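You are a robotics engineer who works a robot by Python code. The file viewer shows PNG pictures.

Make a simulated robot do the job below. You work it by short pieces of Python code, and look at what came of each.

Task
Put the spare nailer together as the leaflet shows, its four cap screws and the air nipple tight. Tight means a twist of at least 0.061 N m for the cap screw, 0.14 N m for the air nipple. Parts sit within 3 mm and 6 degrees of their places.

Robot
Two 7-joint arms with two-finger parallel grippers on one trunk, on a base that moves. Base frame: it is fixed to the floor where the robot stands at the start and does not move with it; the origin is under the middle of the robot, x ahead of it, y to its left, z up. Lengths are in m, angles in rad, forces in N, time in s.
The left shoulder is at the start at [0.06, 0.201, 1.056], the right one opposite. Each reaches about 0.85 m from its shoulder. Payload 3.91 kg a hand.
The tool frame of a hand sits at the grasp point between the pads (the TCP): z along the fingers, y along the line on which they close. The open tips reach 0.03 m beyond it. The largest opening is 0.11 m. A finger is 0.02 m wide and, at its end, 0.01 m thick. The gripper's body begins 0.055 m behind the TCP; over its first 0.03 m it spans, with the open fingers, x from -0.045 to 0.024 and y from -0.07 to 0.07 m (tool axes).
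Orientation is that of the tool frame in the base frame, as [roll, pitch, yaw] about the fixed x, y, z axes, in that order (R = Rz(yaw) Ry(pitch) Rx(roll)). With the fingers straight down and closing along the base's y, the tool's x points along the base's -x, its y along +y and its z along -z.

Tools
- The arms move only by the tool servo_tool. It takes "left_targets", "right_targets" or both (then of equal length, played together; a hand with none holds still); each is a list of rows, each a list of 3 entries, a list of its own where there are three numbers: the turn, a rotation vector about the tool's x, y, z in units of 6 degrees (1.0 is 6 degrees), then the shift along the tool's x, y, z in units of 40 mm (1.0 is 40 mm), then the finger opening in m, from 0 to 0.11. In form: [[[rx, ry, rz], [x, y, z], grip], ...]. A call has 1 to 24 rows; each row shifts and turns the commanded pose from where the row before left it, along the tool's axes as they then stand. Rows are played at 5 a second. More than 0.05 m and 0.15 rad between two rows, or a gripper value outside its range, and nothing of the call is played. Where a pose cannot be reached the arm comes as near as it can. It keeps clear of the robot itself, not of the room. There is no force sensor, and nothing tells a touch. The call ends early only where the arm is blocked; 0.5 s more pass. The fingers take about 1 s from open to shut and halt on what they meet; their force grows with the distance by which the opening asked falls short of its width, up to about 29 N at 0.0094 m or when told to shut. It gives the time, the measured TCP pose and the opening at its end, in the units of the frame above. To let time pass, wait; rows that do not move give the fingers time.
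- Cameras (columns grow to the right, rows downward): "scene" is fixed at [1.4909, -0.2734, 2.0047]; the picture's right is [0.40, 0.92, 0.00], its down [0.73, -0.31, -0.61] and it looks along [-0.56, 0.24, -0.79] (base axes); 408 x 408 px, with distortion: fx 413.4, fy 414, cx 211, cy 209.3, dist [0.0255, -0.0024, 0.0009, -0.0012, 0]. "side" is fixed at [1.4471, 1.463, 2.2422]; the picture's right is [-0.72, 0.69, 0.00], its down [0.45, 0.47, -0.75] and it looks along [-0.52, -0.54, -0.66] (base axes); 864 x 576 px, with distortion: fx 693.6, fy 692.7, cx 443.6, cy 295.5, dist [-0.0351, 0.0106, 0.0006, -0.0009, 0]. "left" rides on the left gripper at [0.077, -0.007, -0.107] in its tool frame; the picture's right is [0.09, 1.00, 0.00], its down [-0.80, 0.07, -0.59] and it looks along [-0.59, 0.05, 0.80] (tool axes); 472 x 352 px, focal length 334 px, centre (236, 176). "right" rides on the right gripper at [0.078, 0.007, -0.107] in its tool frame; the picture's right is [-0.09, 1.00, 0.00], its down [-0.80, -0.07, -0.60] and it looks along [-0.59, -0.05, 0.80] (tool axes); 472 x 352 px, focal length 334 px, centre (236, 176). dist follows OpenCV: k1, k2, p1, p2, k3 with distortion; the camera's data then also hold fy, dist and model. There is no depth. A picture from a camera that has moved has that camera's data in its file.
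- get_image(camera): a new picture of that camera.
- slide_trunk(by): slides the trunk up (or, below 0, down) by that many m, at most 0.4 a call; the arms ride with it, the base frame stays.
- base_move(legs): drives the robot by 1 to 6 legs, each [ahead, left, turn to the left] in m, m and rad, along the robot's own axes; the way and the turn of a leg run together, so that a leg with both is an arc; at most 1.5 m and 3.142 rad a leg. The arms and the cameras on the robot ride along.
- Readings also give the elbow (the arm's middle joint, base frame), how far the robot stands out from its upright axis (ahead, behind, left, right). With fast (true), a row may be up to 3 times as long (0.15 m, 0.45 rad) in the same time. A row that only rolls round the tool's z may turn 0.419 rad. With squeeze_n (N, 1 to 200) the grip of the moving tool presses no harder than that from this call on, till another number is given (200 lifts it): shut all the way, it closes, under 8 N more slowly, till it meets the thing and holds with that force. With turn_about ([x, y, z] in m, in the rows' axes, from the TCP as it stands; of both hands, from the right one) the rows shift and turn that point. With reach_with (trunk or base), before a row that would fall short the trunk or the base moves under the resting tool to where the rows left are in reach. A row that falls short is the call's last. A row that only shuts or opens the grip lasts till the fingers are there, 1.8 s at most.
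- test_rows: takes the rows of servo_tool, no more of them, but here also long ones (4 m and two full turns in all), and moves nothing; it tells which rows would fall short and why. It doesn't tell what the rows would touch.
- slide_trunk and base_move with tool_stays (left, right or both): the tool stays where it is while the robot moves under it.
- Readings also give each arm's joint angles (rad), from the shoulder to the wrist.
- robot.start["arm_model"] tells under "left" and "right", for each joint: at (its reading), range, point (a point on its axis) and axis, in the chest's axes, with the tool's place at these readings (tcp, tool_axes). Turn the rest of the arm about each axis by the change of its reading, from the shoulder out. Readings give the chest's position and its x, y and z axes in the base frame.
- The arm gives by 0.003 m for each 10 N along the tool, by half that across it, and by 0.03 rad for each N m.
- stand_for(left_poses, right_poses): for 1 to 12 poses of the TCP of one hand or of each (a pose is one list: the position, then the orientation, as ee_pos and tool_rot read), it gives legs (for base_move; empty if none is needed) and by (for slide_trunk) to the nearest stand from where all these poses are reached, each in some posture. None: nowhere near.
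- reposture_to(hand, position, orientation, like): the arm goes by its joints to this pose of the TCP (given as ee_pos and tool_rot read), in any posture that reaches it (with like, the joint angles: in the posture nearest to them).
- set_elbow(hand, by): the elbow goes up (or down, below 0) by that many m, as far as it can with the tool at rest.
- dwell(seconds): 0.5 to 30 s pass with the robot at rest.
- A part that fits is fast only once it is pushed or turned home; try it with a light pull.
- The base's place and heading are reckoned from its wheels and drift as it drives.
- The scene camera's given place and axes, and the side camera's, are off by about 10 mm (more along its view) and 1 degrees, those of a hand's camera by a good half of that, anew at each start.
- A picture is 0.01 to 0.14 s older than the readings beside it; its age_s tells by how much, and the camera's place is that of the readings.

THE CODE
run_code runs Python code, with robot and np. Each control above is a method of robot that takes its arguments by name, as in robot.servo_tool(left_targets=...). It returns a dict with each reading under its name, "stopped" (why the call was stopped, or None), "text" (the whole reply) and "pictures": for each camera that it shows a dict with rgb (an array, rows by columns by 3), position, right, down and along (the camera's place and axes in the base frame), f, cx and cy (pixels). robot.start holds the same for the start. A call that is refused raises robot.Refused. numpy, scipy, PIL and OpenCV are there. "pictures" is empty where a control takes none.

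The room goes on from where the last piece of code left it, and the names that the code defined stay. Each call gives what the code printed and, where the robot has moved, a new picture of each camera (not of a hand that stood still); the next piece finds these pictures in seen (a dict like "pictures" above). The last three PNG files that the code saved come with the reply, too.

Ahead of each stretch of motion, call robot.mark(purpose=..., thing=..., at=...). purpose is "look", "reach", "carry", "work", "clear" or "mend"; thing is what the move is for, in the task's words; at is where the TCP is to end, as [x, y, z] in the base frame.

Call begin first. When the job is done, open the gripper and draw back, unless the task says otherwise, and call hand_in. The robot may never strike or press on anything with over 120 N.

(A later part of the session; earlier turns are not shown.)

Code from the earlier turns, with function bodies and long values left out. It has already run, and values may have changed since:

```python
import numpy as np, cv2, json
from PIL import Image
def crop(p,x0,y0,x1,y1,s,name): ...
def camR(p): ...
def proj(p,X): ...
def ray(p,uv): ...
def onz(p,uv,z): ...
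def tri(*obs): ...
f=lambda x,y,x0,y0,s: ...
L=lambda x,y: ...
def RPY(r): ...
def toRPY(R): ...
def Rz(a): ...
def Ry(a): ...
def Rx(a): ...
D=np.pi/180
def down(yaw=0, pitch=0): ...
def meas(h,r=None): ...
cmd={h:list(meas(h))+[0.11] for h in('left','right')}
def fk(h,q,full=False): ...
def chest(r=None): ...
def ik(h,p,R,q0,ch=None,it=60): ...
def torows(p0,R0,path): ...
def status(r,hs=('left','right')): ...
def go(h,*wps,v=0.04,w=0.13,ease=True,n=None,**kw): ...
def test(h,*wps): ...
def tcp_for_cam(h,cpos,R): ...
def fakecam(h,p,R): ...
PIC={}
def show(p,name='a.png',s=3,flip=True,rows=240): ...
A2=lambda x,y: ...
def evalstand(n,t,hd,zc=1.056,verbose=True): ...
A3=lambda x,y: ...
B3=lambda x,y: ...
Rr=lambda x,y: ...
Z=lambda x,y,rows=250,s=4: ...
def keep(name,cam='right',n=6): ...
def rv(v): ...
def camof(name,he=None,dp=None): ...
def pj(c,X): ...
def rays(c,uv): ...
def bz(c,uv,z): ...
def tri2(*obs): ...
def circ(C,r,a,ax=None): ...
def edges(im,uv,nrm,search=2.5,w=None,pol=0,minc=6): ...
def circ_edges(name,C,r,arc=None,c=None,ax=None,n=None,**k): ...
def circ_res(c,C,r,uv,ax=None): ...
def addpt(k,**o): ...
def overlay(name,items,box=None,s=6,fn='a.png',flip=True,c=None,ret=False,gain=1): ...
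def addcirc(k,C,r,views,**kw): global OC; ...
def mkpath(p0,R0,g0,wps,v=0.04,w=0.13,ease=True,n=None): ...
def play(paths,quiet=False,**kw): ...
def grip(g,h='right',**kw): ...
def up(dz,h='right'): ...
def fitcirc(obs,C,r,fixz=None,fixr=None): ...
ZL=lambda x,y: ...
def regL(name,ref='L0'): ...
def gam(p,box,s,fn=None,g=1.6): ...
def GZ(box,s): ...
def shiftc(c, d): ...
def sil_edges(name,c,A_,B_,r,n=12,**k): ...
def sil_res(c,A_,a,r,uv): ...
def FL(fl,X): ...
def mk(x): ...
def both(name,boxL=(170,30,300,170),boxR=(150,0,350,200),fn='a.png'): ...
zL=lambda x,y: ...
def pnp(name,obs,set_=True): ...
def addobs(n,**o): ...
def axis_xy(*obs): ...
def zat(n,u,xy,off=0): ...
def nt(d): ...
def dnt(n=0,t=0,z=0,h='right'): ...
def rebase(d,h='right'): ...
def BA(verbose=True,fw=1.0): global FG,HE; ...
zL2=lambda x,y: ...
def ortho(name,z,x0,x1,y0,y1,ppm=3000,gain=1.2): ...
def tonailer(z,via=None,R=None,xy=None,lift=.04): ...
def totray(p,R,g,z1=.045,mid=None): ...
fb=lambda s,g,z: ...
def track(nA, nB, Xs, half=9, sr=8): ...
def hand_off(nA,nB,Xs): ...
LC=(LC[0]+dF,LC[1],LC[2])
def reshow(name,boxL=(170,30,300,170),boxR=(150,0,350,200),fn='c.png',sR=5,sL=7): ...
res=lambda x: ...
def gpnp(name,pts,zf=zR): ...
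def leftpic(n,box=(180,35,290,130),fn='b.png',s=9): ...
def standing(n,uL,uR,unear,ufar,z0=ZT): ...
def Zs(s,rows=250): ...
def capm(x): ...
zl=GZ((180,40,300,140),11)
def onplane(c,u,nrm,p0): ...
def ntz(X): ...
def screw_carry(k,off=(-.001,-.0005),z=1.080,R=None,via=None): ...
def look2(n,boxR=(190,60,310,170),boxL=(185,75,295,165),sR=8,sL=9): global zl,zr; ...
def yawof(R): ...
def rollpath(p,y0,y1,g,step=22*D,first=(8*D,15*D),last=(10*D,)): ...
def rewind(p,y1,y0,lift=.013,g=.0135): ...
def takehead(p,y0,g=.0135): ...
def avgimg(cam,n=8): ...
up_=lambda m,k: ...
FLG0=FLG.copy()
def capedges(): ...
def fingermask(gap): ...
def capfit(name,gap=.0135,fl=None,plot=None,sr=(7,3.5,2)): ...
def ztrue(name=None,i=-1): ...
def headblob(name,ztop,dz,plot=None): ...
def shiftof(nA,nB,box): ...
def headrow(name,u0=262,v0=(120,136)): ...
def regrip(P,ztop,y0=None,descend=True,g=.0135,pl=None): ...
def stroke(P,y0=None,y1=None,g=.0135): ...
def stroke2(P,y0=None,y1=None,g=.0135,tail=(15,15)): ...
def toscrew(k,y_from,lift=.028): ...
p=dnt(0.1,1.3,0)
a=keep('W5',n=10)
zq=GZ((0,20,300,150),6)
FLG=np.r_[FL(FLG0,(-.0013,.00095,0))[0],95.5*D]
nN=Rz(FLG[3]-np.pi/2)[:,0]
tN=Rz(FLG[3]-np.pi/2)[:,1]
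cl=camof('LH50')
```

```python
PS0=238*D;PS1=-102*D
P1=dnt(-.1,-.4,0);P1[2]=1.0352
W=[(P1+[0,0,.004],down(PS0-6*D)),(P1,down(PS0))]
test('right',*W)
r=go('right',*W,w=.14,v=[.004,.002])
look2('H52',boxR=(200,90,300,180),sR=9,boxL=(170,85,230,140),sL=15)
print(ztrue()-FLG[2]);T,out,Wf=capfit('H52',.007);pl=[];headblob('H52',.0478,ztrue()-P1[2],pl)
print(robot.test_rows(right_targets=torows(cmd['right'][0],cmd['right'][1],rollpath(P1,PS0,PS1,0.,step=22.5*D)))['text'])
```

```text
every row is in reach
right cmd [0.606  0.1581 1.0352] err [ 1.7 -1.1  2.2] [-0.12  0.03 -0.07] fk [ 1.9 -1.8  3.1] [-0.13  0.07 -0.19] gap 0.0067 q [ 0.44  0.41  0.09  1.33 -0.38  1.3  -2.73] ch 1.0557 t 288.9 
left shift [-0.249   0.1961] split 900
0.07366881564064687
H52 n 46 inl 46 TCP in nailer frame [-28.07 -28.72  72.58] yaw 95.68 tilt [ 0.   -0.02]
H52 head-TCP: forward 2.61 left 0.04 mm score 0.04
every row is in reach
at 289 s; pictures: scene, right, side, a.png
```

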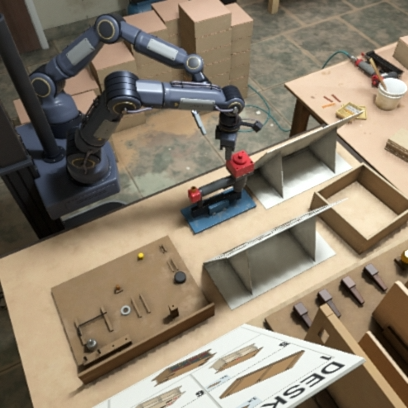

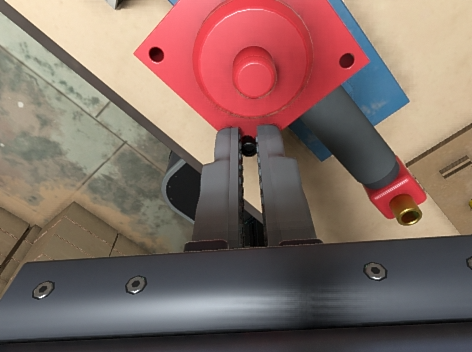

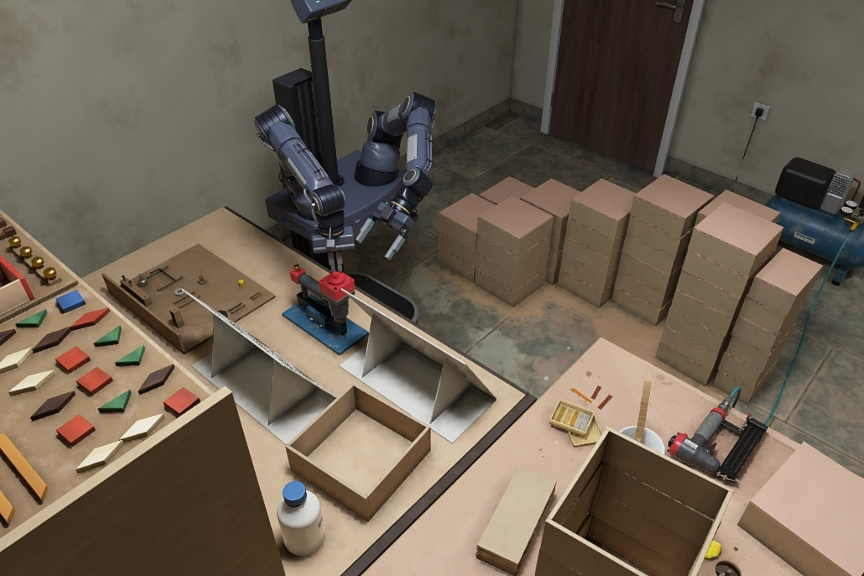

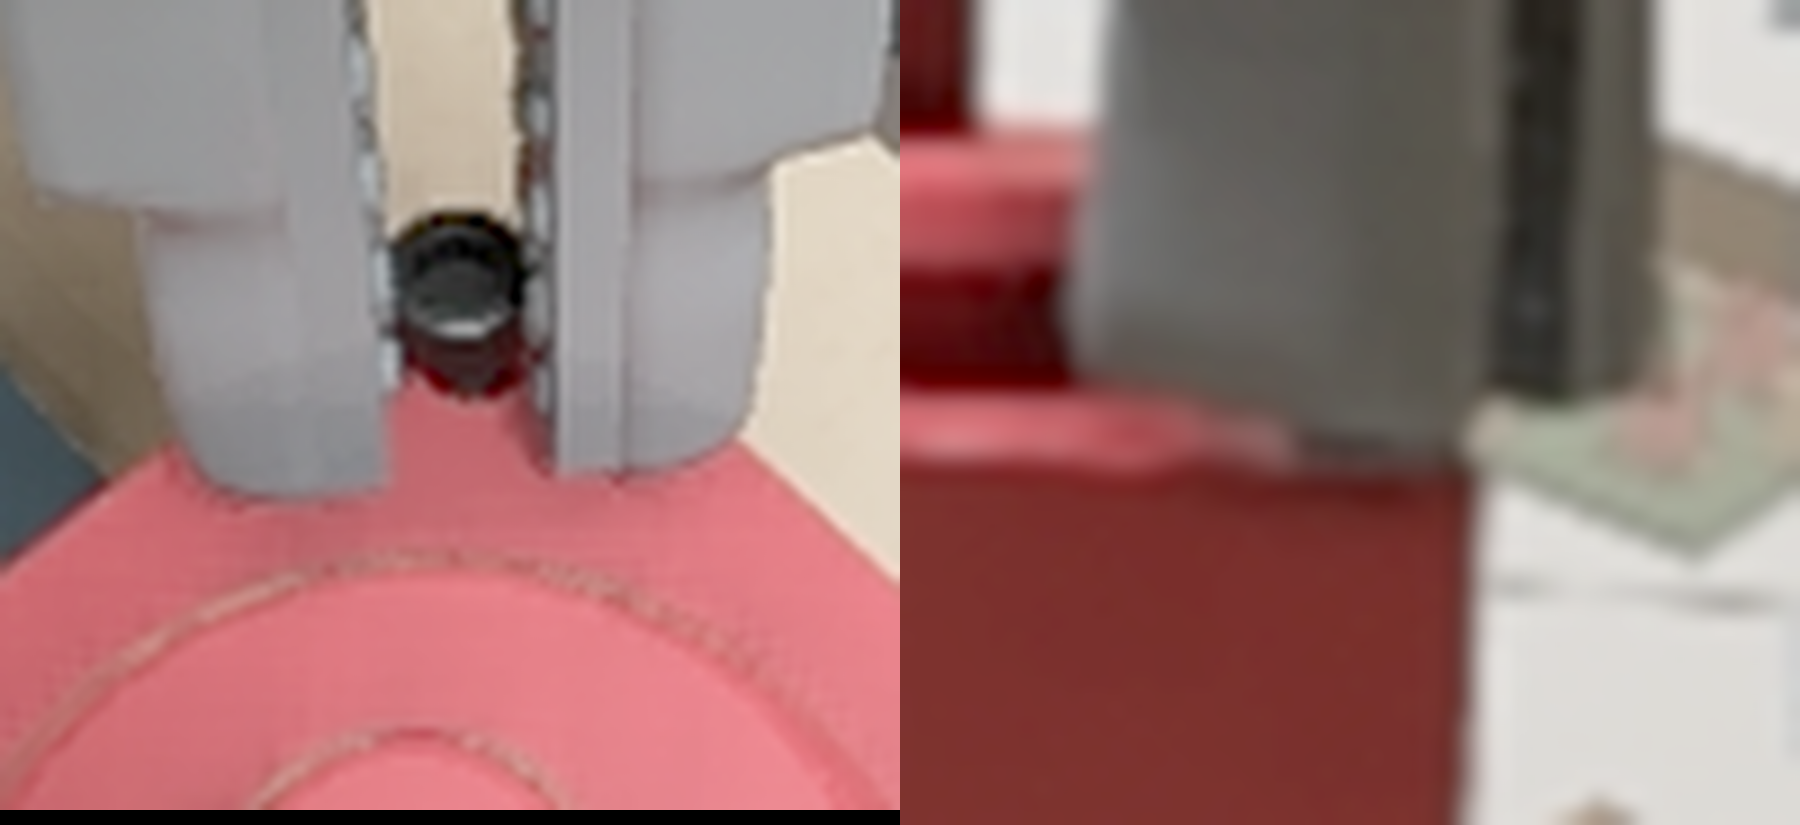

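```python
robot.mark(purpose='work',thing='cap screw',at=list(P1))
P1=P1+.0004*tN;P1[2]=1.0345
r=play({'right':[(P1,down(PS0-3*D),0.)]+rollpath(P1,PS0-3*D,PS1,0.,step=22.5*D)})
keep('E4');print('ztrue',ztrue()-FLG[2])
r=play({'right':rewind(P1,PS1,PS0,lift=.014)})
look2('H53',boxR=(200,90,300,180),sR=9,boxL=(170,85,230,140),sL=15);pl=[];d,_=headblob('H53',.0472,ztrue()-cmd['right'][0][2],pl)
print('cap',shiftof('LW4','LH53',(262,70,282,110)),'port',shiftof('LW4','LH53',(15,30,55,65)))
Image.fromarray(np.hstack(pl+[cv2.resize(gam(PIC['E4'],(228,128,269,169),12,g=2),(492,492))])).save('b.png')
```

```text
right cmd [0.606  0.1585 1.0345] err [2. 1. 1.] [-0.22 -0.22 -0.02] fk [ 2.  -1.1  2.7] [-0.1  -0.24 -0.02] gap 0.0067 q [-0.27  0.6  -1.07  1.33  0.25  1.27  2.77] ch 1.0561 t 293.0 
ztrue 0.07237447417072707
right cmd [0.606  0.1585 1.0485] err [ 1.2 -0.1  0.6] [0.05 0.08 0.38] fk [ 1.2 -0.9  2.3] [0.19 0.13 0.37] gap 0.014 q [ 0.43  0.4   0.1   1.31 -0.38  1.33 -2.74] ch 1.0563 t 297.3 
left shift [-0.4778  0.4822] split 900
H53 head-TCP: forward 4.09 left 1.61 mm score 0.12
cap (array([-1.58, -0.35]), 0.995) port (array([-0.13,  0.02]), 0.982)
at 297 s; pictures: scene, right, side, a.png, b.png
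```

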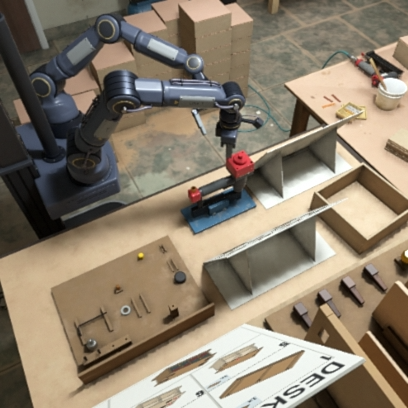

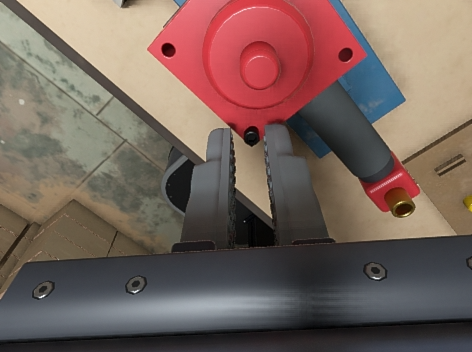

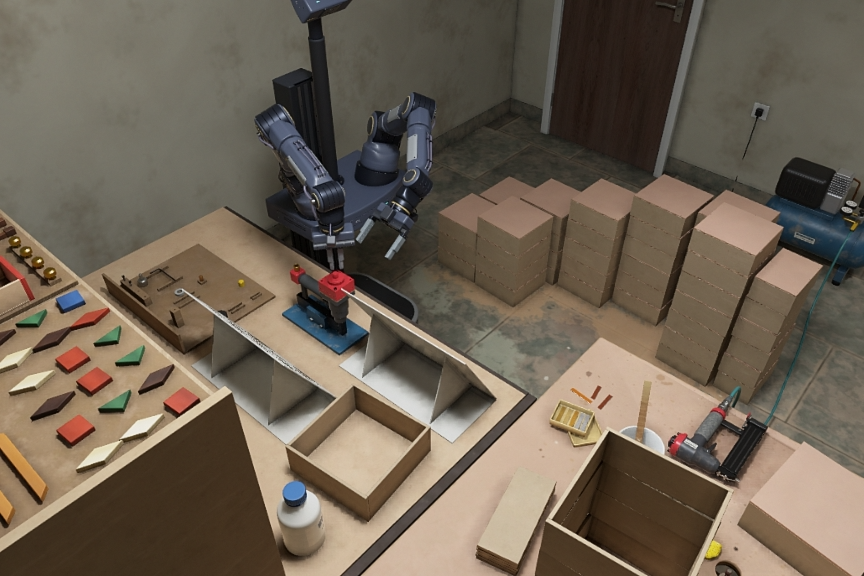

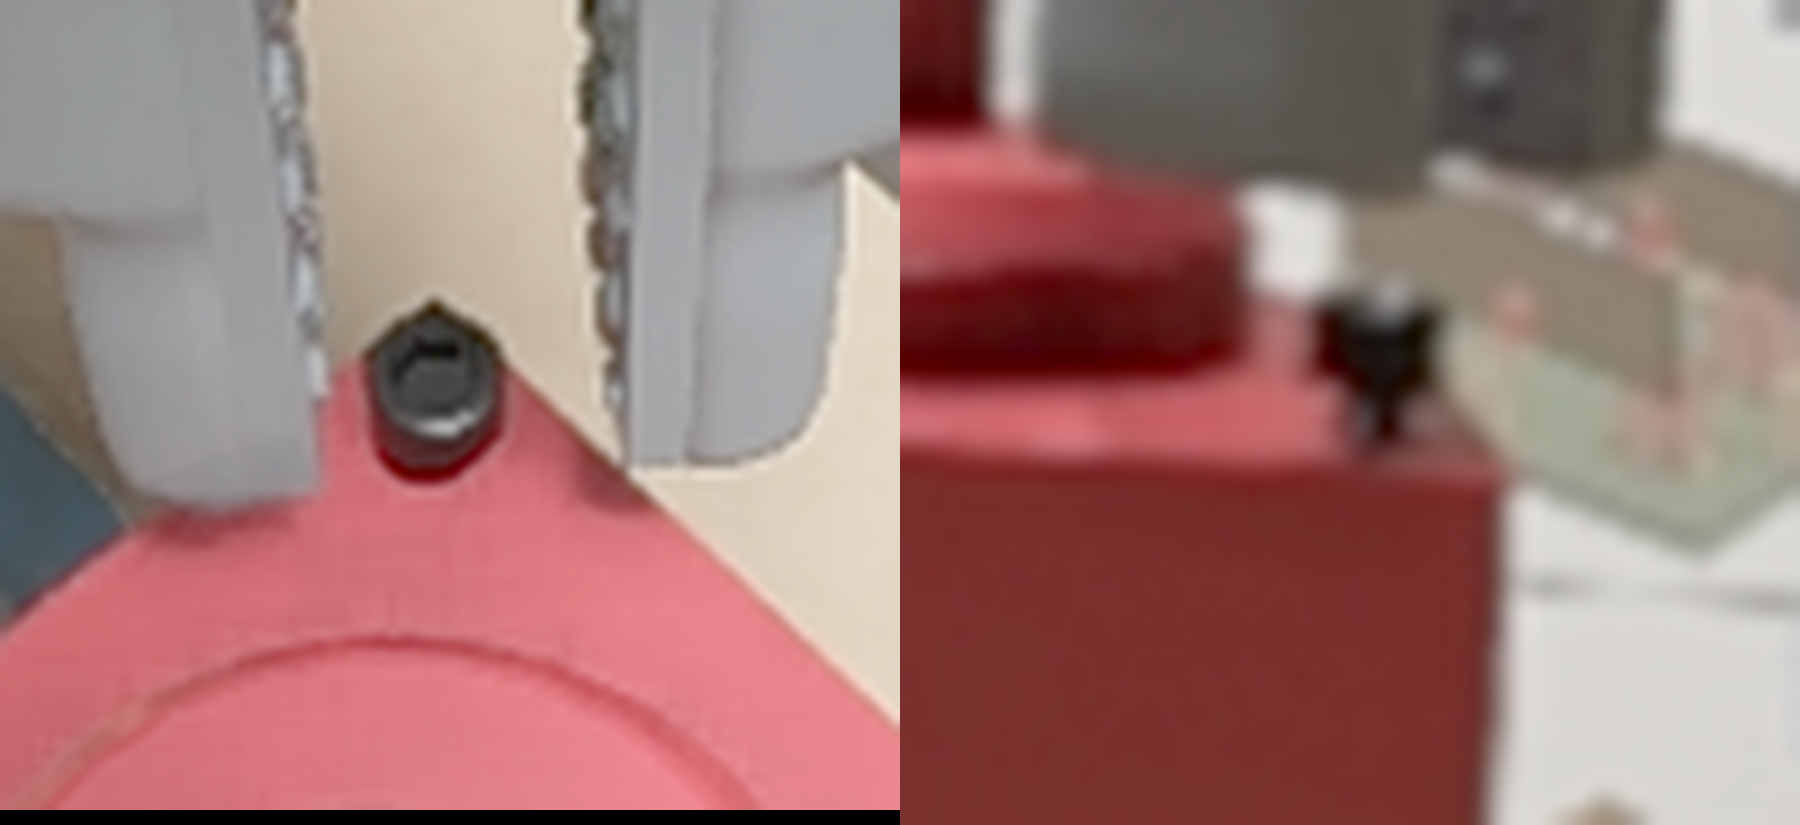

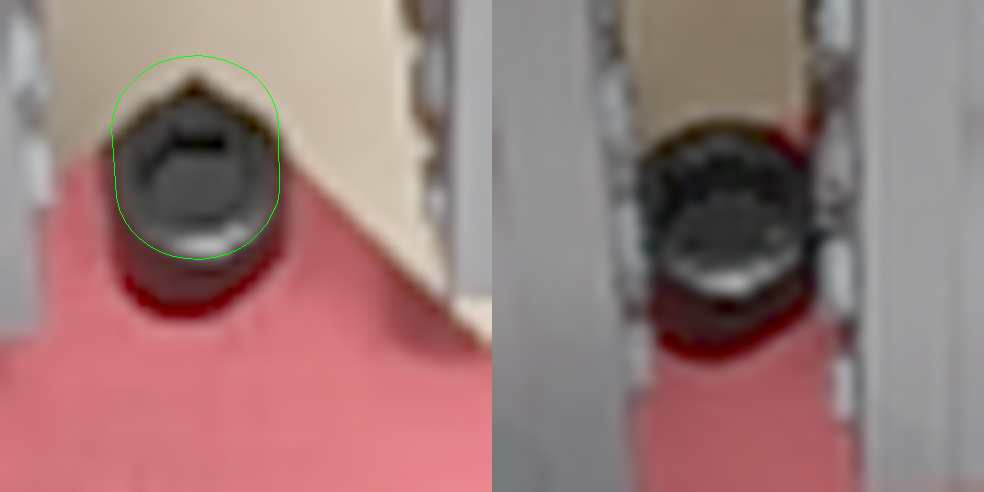

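```python
def headblob(name,ztop,dz,plot=None):
    c=camof(name,dp=np.r_[0,0,dz,0,0,0]);p,R=PIC[name]['cmd'][:2];zm=FLG[2]+ztop-.0025
    u0=pj(c,[p[0],p[1],zm])[0];k=4;x0,y0=int(u0[0])-20,int(u0[1])-20
    im=cv2.resize(PIC[name]['rgb'][y0:y0+41,x0:x0+41].astype(np.float32),None,fx=k,fy=k,interpolation=cv2.INTER_CUBIC)
    red=np.clip((im[...,0]-im[...,1])/(im[...,0]+im[...,1]+25),0,.35)/.35
    br=np.clip((im[...,0]-25)/90,0,1)
    red=np.maximum(br,.45*red)
    a=np.linspace(0,2*np.pi,40);P=np.vstack([np.c_[p[0]+.0036*np.cos(a),p[1]+.0036*np.sin(a),np.full(40,zm+s)] for s in(-.0025,.0025)])
    hull=cv2.convexHull(np.float32((pj(c,P)-u0)*k+48));m=np.zeros((97,97),np.uint8);cv2.fillConvexPoly(m,np.int32(np.round(hull*16)),1,shift=4)
    ke=cv2.getStructuringElement(cv2.MORPH_ELLIPSE,(13,13));band=cv2.dilate(m,ke)-m;inn=m-cv2.erode(m,ke)
    K=band/band.sum()-inn/inn.sum();sc_=cv2.matchTemplate(red,K.astype(np.float32),cv2.TM_CCORR);_,mv,_,ml=cv2.minMaxLoc(sc_)
    u=np.array([x0,y0])+(np.array(ml)+48+.5)/k-.5
    d=bz(c,u,zm)-p;d[2]=0
    if plot is not None:
        big=cv2.resize((255*(np.clip(im,0,255)/255)**.5).astype(np.uint8),None,fx=3,fy=3)
        cv2.polylines(big,[np.int32((hull[:,0]+ml+.5)*3)],True,(0,255,0),1);plot.append(big[::-1,::-1])
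    print(name,'head-TCP: forward %.2f left %.2f mm'%(-d@R[:,0]*1e3,d@R[:,1]*1e3),'score %.2f'%mv)
    return d,mv
pl=[]
for n_,zt_,dz_ in (('H38',.0472,.0017),('H41',.0466,.002),('H42',.0466,.0012),('H47',.0453,.002),('R1',.046,.0017),('R2',.0453,.0027),('R3',.0444,.0033),('H53',.0474,.0012)): d,_=headblob(n_,zt_,dz_,pl)
Image.fromarray(np.vstack([np.hstack(pl[:4]),np.hstack(pl[4:])])).save('a.png')
T,out,Wf=capfit('H53',.014)
```

```text
H38 head-TCP: forward 3.29 left -0.17 mm score 0.21
H41 head-TCP: forward 1.14 left -0.24 mm score 0.28
H42 head-TCP: forward -0.58 left 1.09 mm score 0.21
H47 head-TCP: forward -0.65 left 1.09 mm score 0.35
R1 head-TCP: forward -0.91 left -0.40 mm score 0.23
R2 head-TCP: forward -0.16 left 0.04 mm score 0.26
R3 head-TCP: forward -0.55 left 0.20 mm score 0.29
H53 head-TCP: forward 2.26 left 1.74 mm score 0.41
H53 n 47 inl 43 TCP in nailer frame [-29.32 -26.08  84.29] yaw 95.84 tilt [-0.01 -0.04]
at 297 s; pictures: a.png
```

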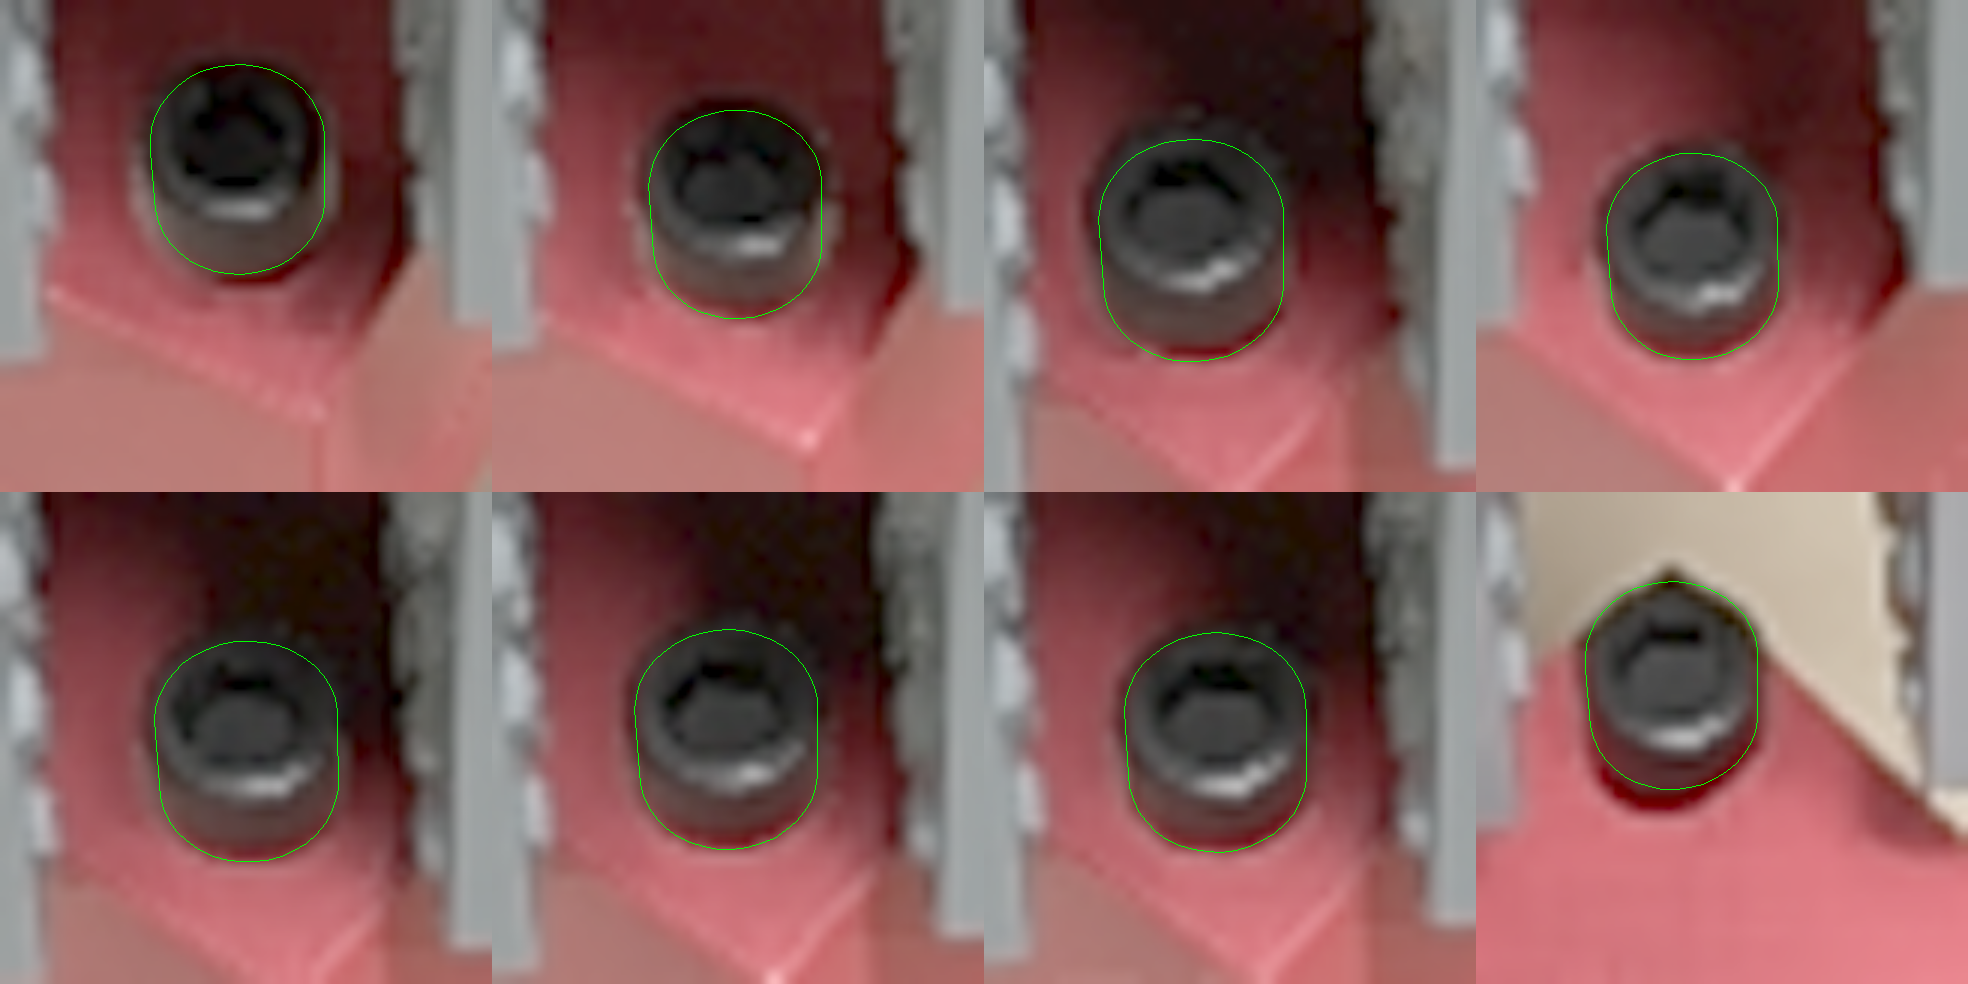

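```python
P1=P1+.85*d;P1[2]=1.0375;pl=[]
P1=regrip(P1,.0474,pl=pl)
r=play({'right':[(P1,down(PS0),.0135),(P1,down(PS0),0.)]})
def lk(n):
    keep(n,n=8);b=keep('L'+n,'left',8);b['lc']=shiftc(LC,regL('L'+n)[0]);print(n,'cmd z %.1f ztrue %.1f'%((cmd['right'][0][2]-FLG[2])*1e3,(ztrue()-FLG[2])*1e3))
lk('A0')
robot.mark(purpose='look',thing='cap screw grip (slip check)',at=list(P1-[0,0,.006]))
ims=[gam(PIC['LA0'],(175,95,225,140),12)]
for i,dz in enumerate((.003,.006)):
    r=go('right',(P1-[0,0,dz],None),n=2,quiet=True);n_='A%d'%(i+1);lk(n_)
    print('  head in hand',shiftof('A0',n_,(241,134,257,158)),'L finger',shiftof('LA0','L'+n_,(178,112,200,126)),'L cap',shiftof('LA0','L'+n_,(185,75,205,105)))
    ims.append(gam(PIC['L'+n_],(175,95,225,140),12))
Image.fromarray(np.vstack([np.hstack(ims),np.hstack([gam(PIC[n_],(224,120,274,165),12,g=2) for n_ in('A0','A1','A2')])])).save('a.png')
```

```text
R4 head-TCP: forward -0.06 left 0.59 mm score 0.39
  tips over cap 2.7
right cmd [0.6066 0.1558 1.0375] err [ 1.2  0.8 -2.5] [-0.08  0.09 -0.02] fk [ 1.2 -1.   1.2] [0.12 0.16 0.07] gap 0.0073 q [ 0.44  0.4   0.09  1.34 -0.38  1.29 -2.74] ch 1.0563 t 299.0 
A0 cmd z 73.9 ztrue 72.9
A1 cmd z 70.9 ztrue 72.9
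  head in hand (array([ 0.  , -0.05]), 0.998) L finger (array([ 0.45, -0.24]), 0.978) L cap (array([ 0.34, -0.01]), 0.995)
A2 cmd z 67.9 ztrue 72.9
  head in hand (array([-0.01,  0.  ]), 0.997) L finger (array([ 0.73, -0.28]), 0.972) L cap (array([ 0.59, -0.16]), 0.995)
at 300 s; pictures: scene, right, side, a.png
```

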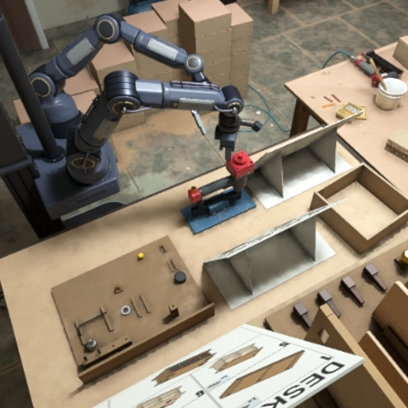

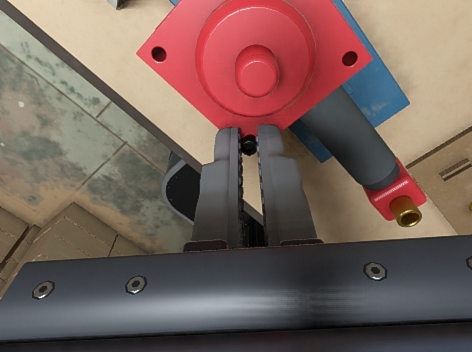

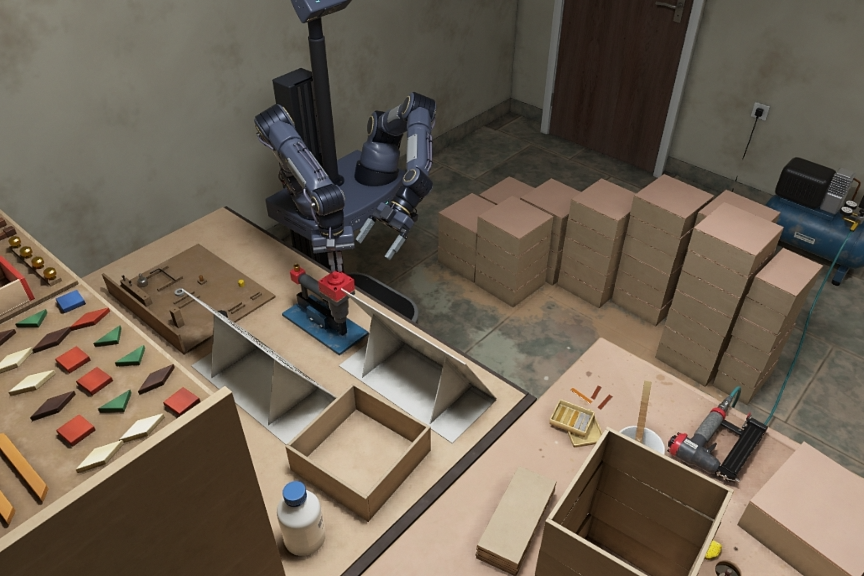

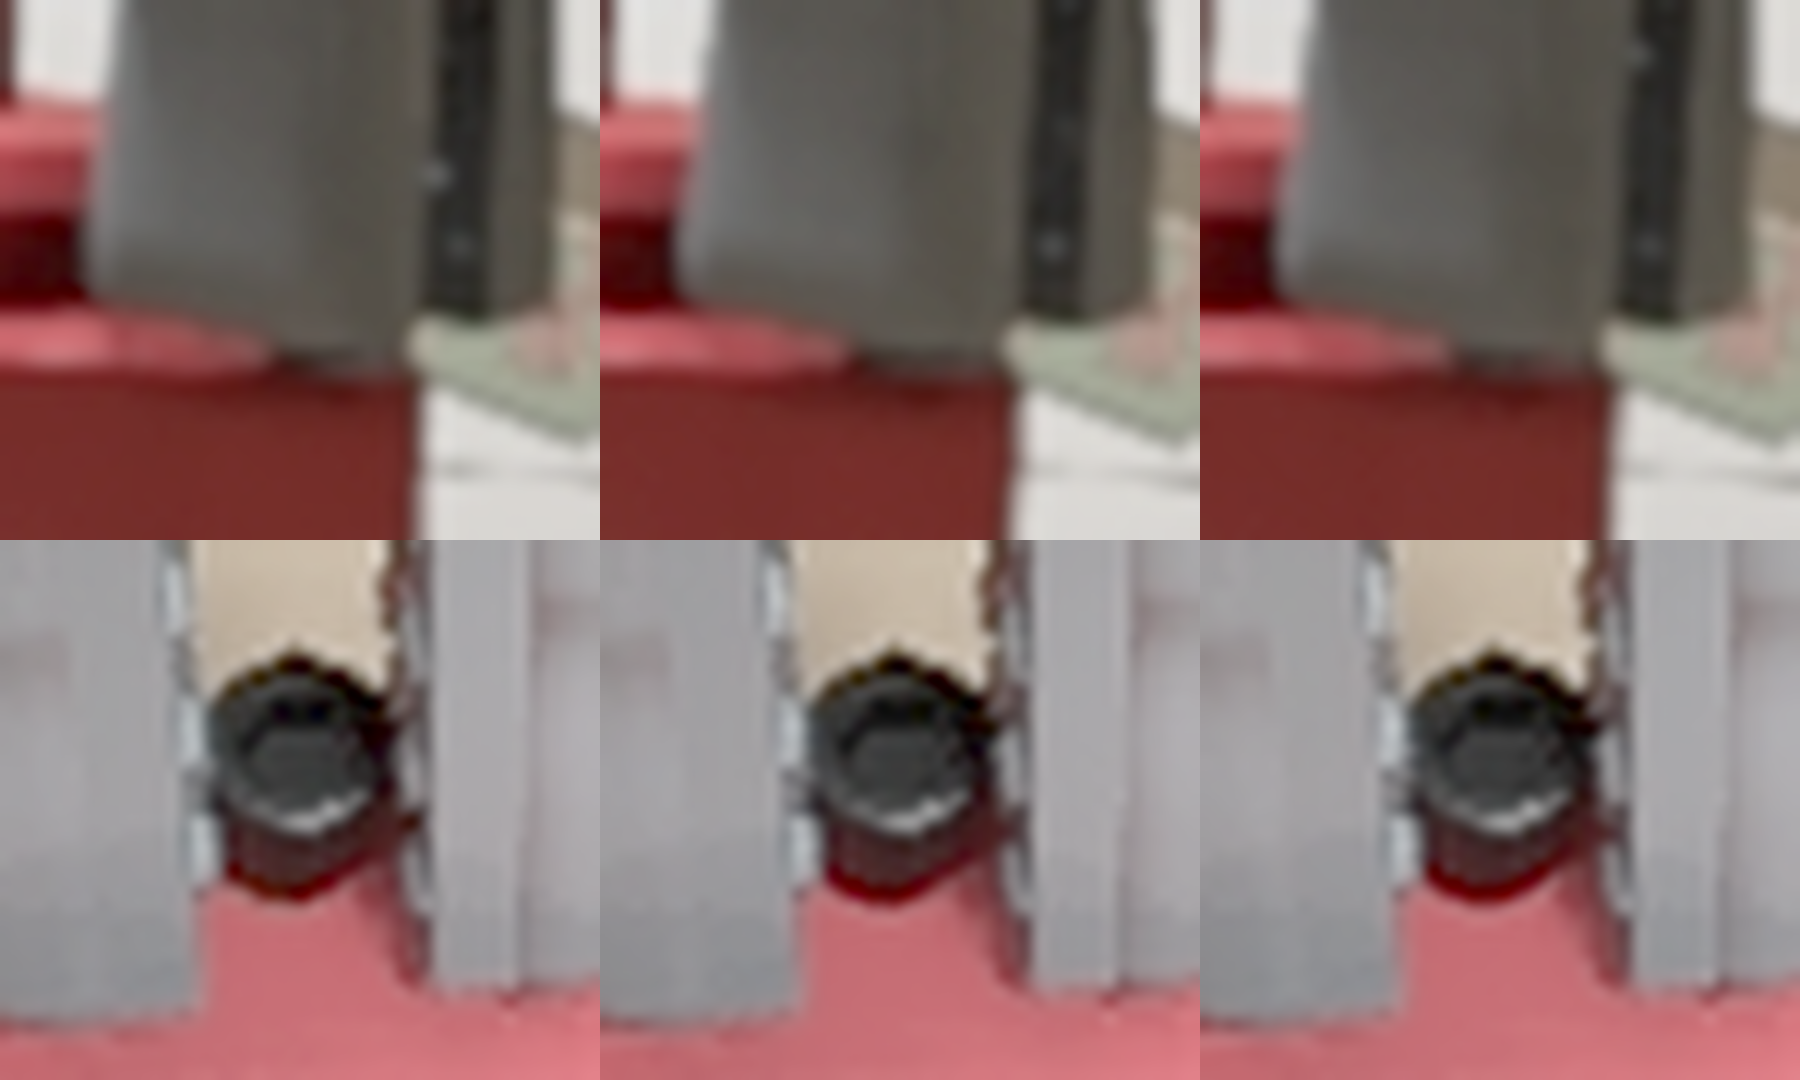

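```python
Pt=P1+[0,0,.0012]
r=play({'right':[(P1-[0,0,.002],down(PS0),0.),(P1,down(PS0),.0108),(Pt,down(PS0),.0108),(Pt,down(PS0),.0108)]})
lk('A3');print('L finger',shiftof('LA0','LA3',(170,104,186,126)))
```

```text
right cmd [0.6066 0.1558 1.0387] err [ 1.2  0.7 -0.2] [0.14 0.22 0.04] fk [ 1.2 -0.5  2.1] [0.37 0.13 0.07] gap 0.0114 q [ 0.44  0.4   0.09  1.34 -0.38  1.29 -2.74] ch 1.0559 t 301.0 
A3 cmd z 75.1 ztrue 75.5
L finger (array([-0.59,  0.86]), 0.927)
at 301 s; pictures: scene, right, side
```

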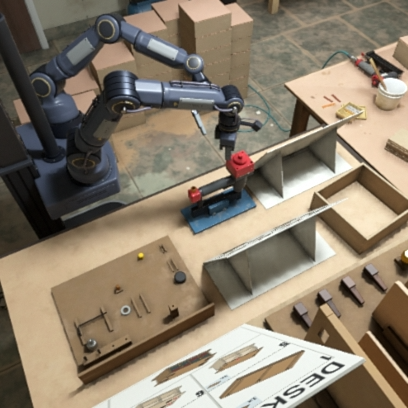

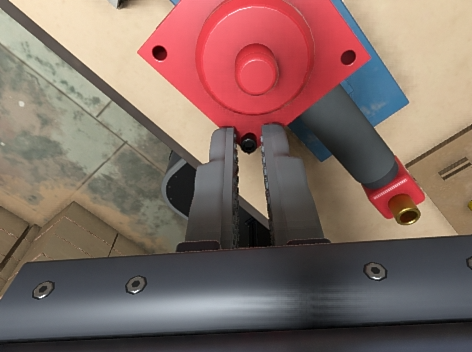

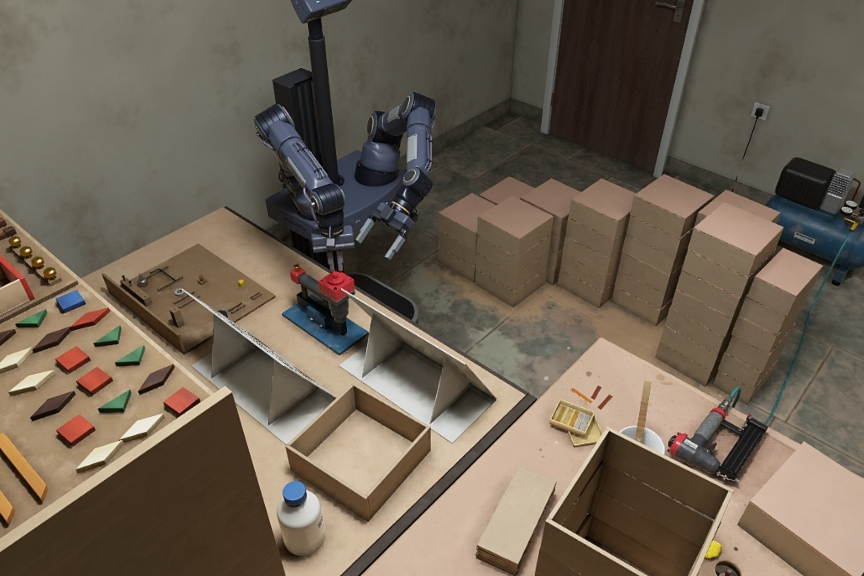

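```python
r=play({'right':[(Pt,down(PS0),0.)]});lk('A4')
for i,dz in enumerate((.0035,.007)):
    r=go('right',(Pt-[0,0,dz],None),n=2,quiet=True);n_='A%d'%(i+5);lk(n_)
    print('  head in hand',shiftof('A4',n_,(241,134,257,158)),'L finger',shiftof('LA4','L'+n_,(178,112,200,126)),'L cap',shiftof('LA4','L'+n_,(185,75,205,105)),r['right_finger_gap'])
Image.fromarray(np.vstack([np.hstack([gam(PIC['L'+n_],(175,95,225,140),12) for n_ in('A2','A4','A6')]),np.hstack([gam(PIC[n_],(224,120,274,165),12,g=2) for n_ in('A2','A4','A6')])])).save('a.png')
```

```text
right cmd [0.6066 0.1558 1.0387] err [ 1.1  0.8 -0.3] [0.14 0.22 0.04] fk [ 0.8 -1.   1.5] [0.26 0.16 0.11] gap 0.007 q [ 0.44  0.4   0.09  1.34 -0.38  1.29 -2.74] ch 1.0559 t 301.6 
A4 cmd z 75.1 ztrue 75.2
A5 cmd z 71.6 ztrue 75.5
  head in hand (array([-0.03, -0.02]), 0.995) L finger (array([ 0.54, -0.42]), 0.99) L cap (array([ 0.62, -0.3 ]), 0.993) 0.0072
A6 cmd z 68.1 ztrue 75.5
  head in hand (array([-0.05, -0.01]), 0.995) L finger (array([ 0.43, -0.09]), 0.996) L cap (array([ 0.43, -0.01]), 0.996) 0.0072
at 303 s; pictures: scene, right, side, a.png
```

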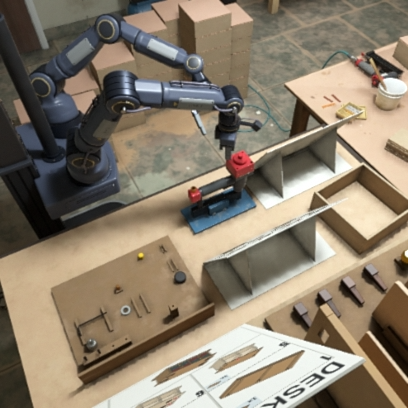

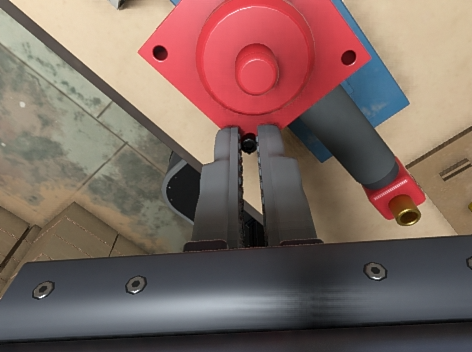

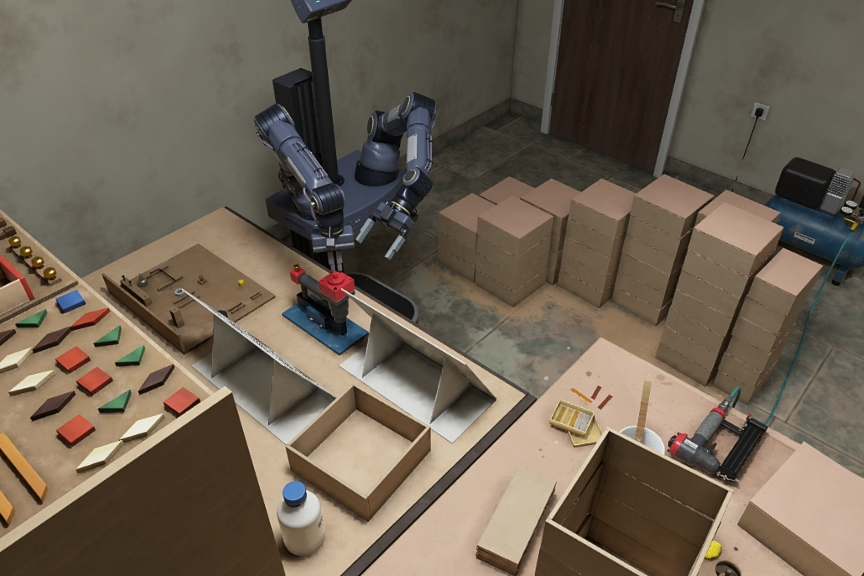

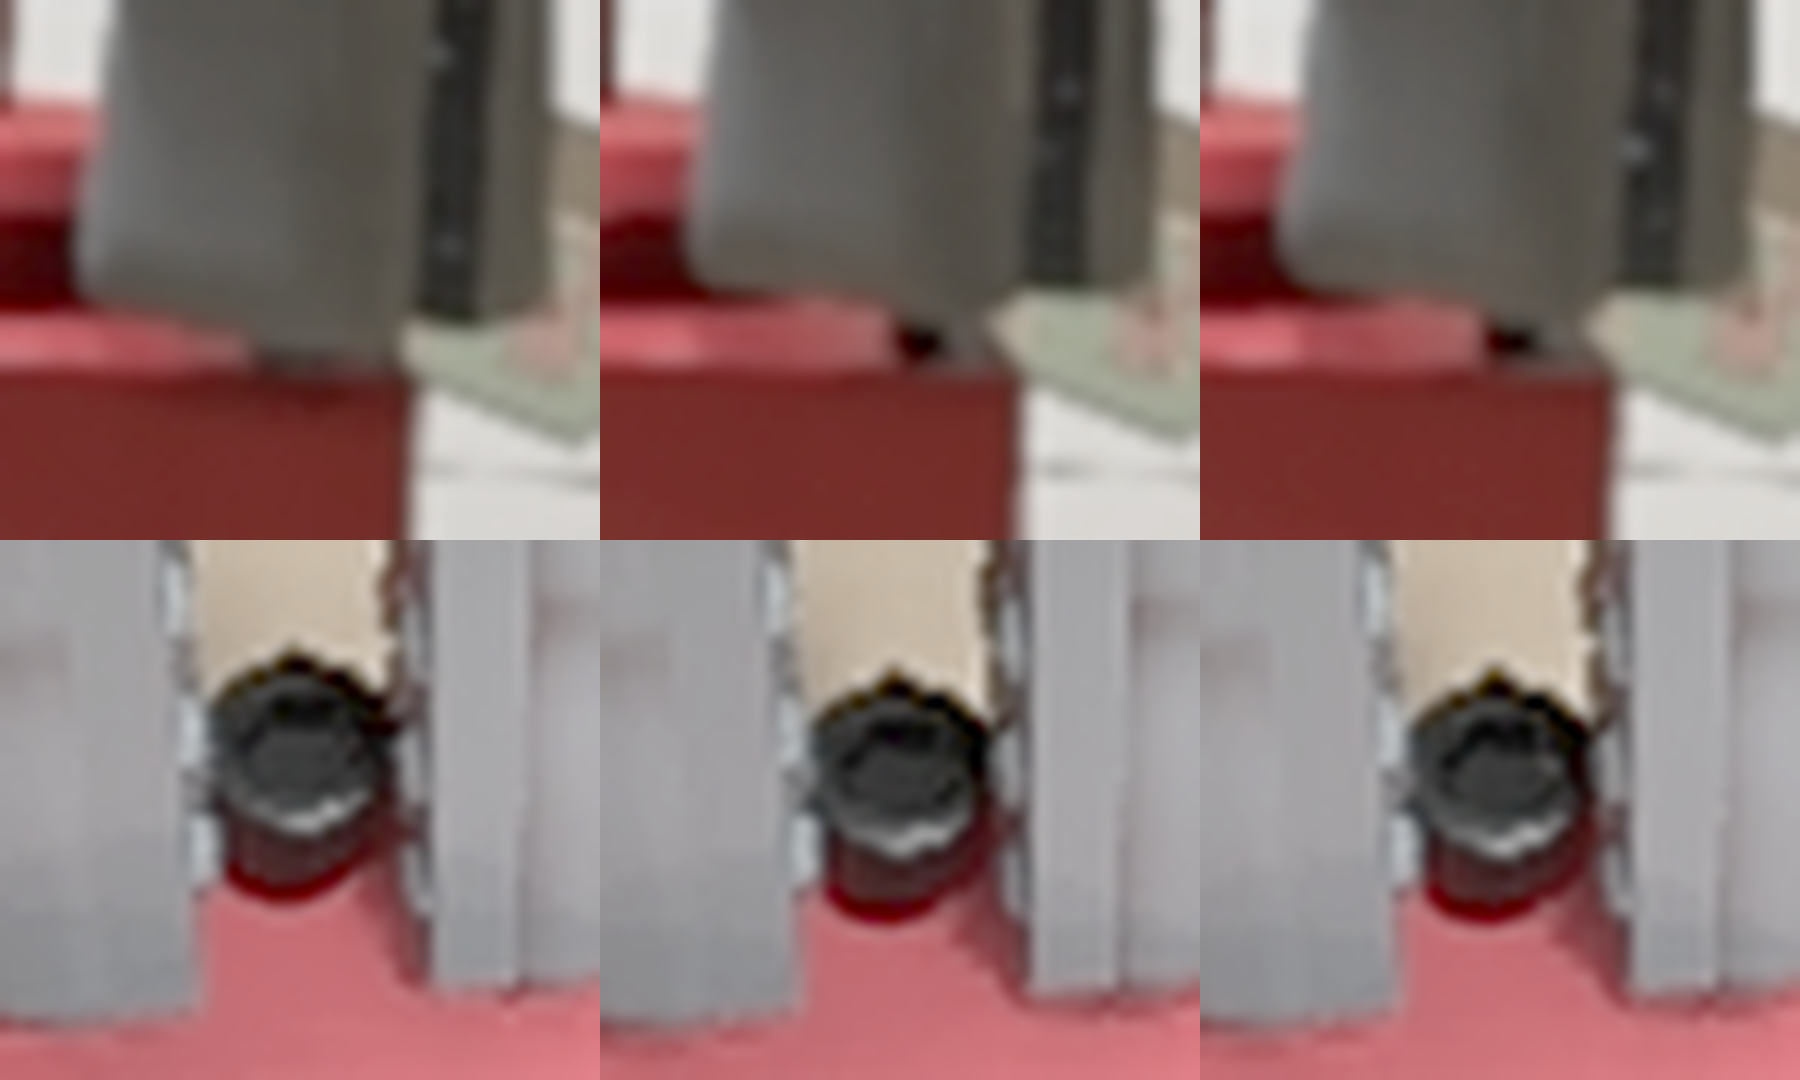

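```python
robot.mark(purpose='work',thing='cap screw',at=list(Pt))
P1=Pt.copy();P1[2]=1.038
r=play({'right':[(P1-[0,0,.002],down(PS0),0.),(P1,down(PS0-3*D),0.)]+rollpath(P1,PS0-3*D,PS1,0.,step=22.5*D)})
keep('E5');print('ztrue',ztrue()-FLG[2])
P1[2]=1.037
r=play({'right':rewind(P1,PS1,PS0,lift=.011)})
look2('H54',boxR=(200,90,300,180),sR=9,boxL=(170,85,230,140),sL=15);pl=[];d,_=headblob('H54',.0467,ztrue()-cmd['right'][0][2],pl)
print('cap',shiftof('LH53','LH54',(262,70,282,110)),'port',shiftof('LH53','LH54',(15,30,55,65)),'head',shiftof('LH53','LH54',(192,116,204,125)))
Image.fromarray(np.hstack([gam(PIC[n_],(185,100,215,130),25) for n_ in('LH53','LH54')])).save('b.png')
```

```text
right cmd [0.6066 0.1558 1.038 ] err [ 3.5  2.5 -0.1] [ 0.51 -0.08 -0.36] fk [ 1.4 -0.   2.5] [ 0.73 -0.11 -0.37] gap 0.0066 q [-0.29  0.6  -1.1   1.34  0.27  1.26  2.76] ch 1.0567 t 307.0 
ztrue 0.07550371561892355
right cmd [0.6066 0.1558 1.048 ] err [ 1.2  1.  -1.3] [ 0.08 -0.09 -0.02] fk [ 0.6 -0.5  0. ] [ 0.19 -0.12  0.05] gap 0.0134 q [ 0.42  0.39  0.08  1.32 -0.37  1.31 -2.74] ch 1.0566 t 311.6 
left shift [-0.4991  0.4391] split 900
H54 head-TCP: forward -0.17 left 0.10 mm score 0.43
cap (array([0.07, 0.01]), 1.0) port (array([0.11, 0.02]), 0.999) head (array([ 0.21, -0.97]), 0.973)
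at 312 s; pictures: scene, right, side, a.png, b.png
```

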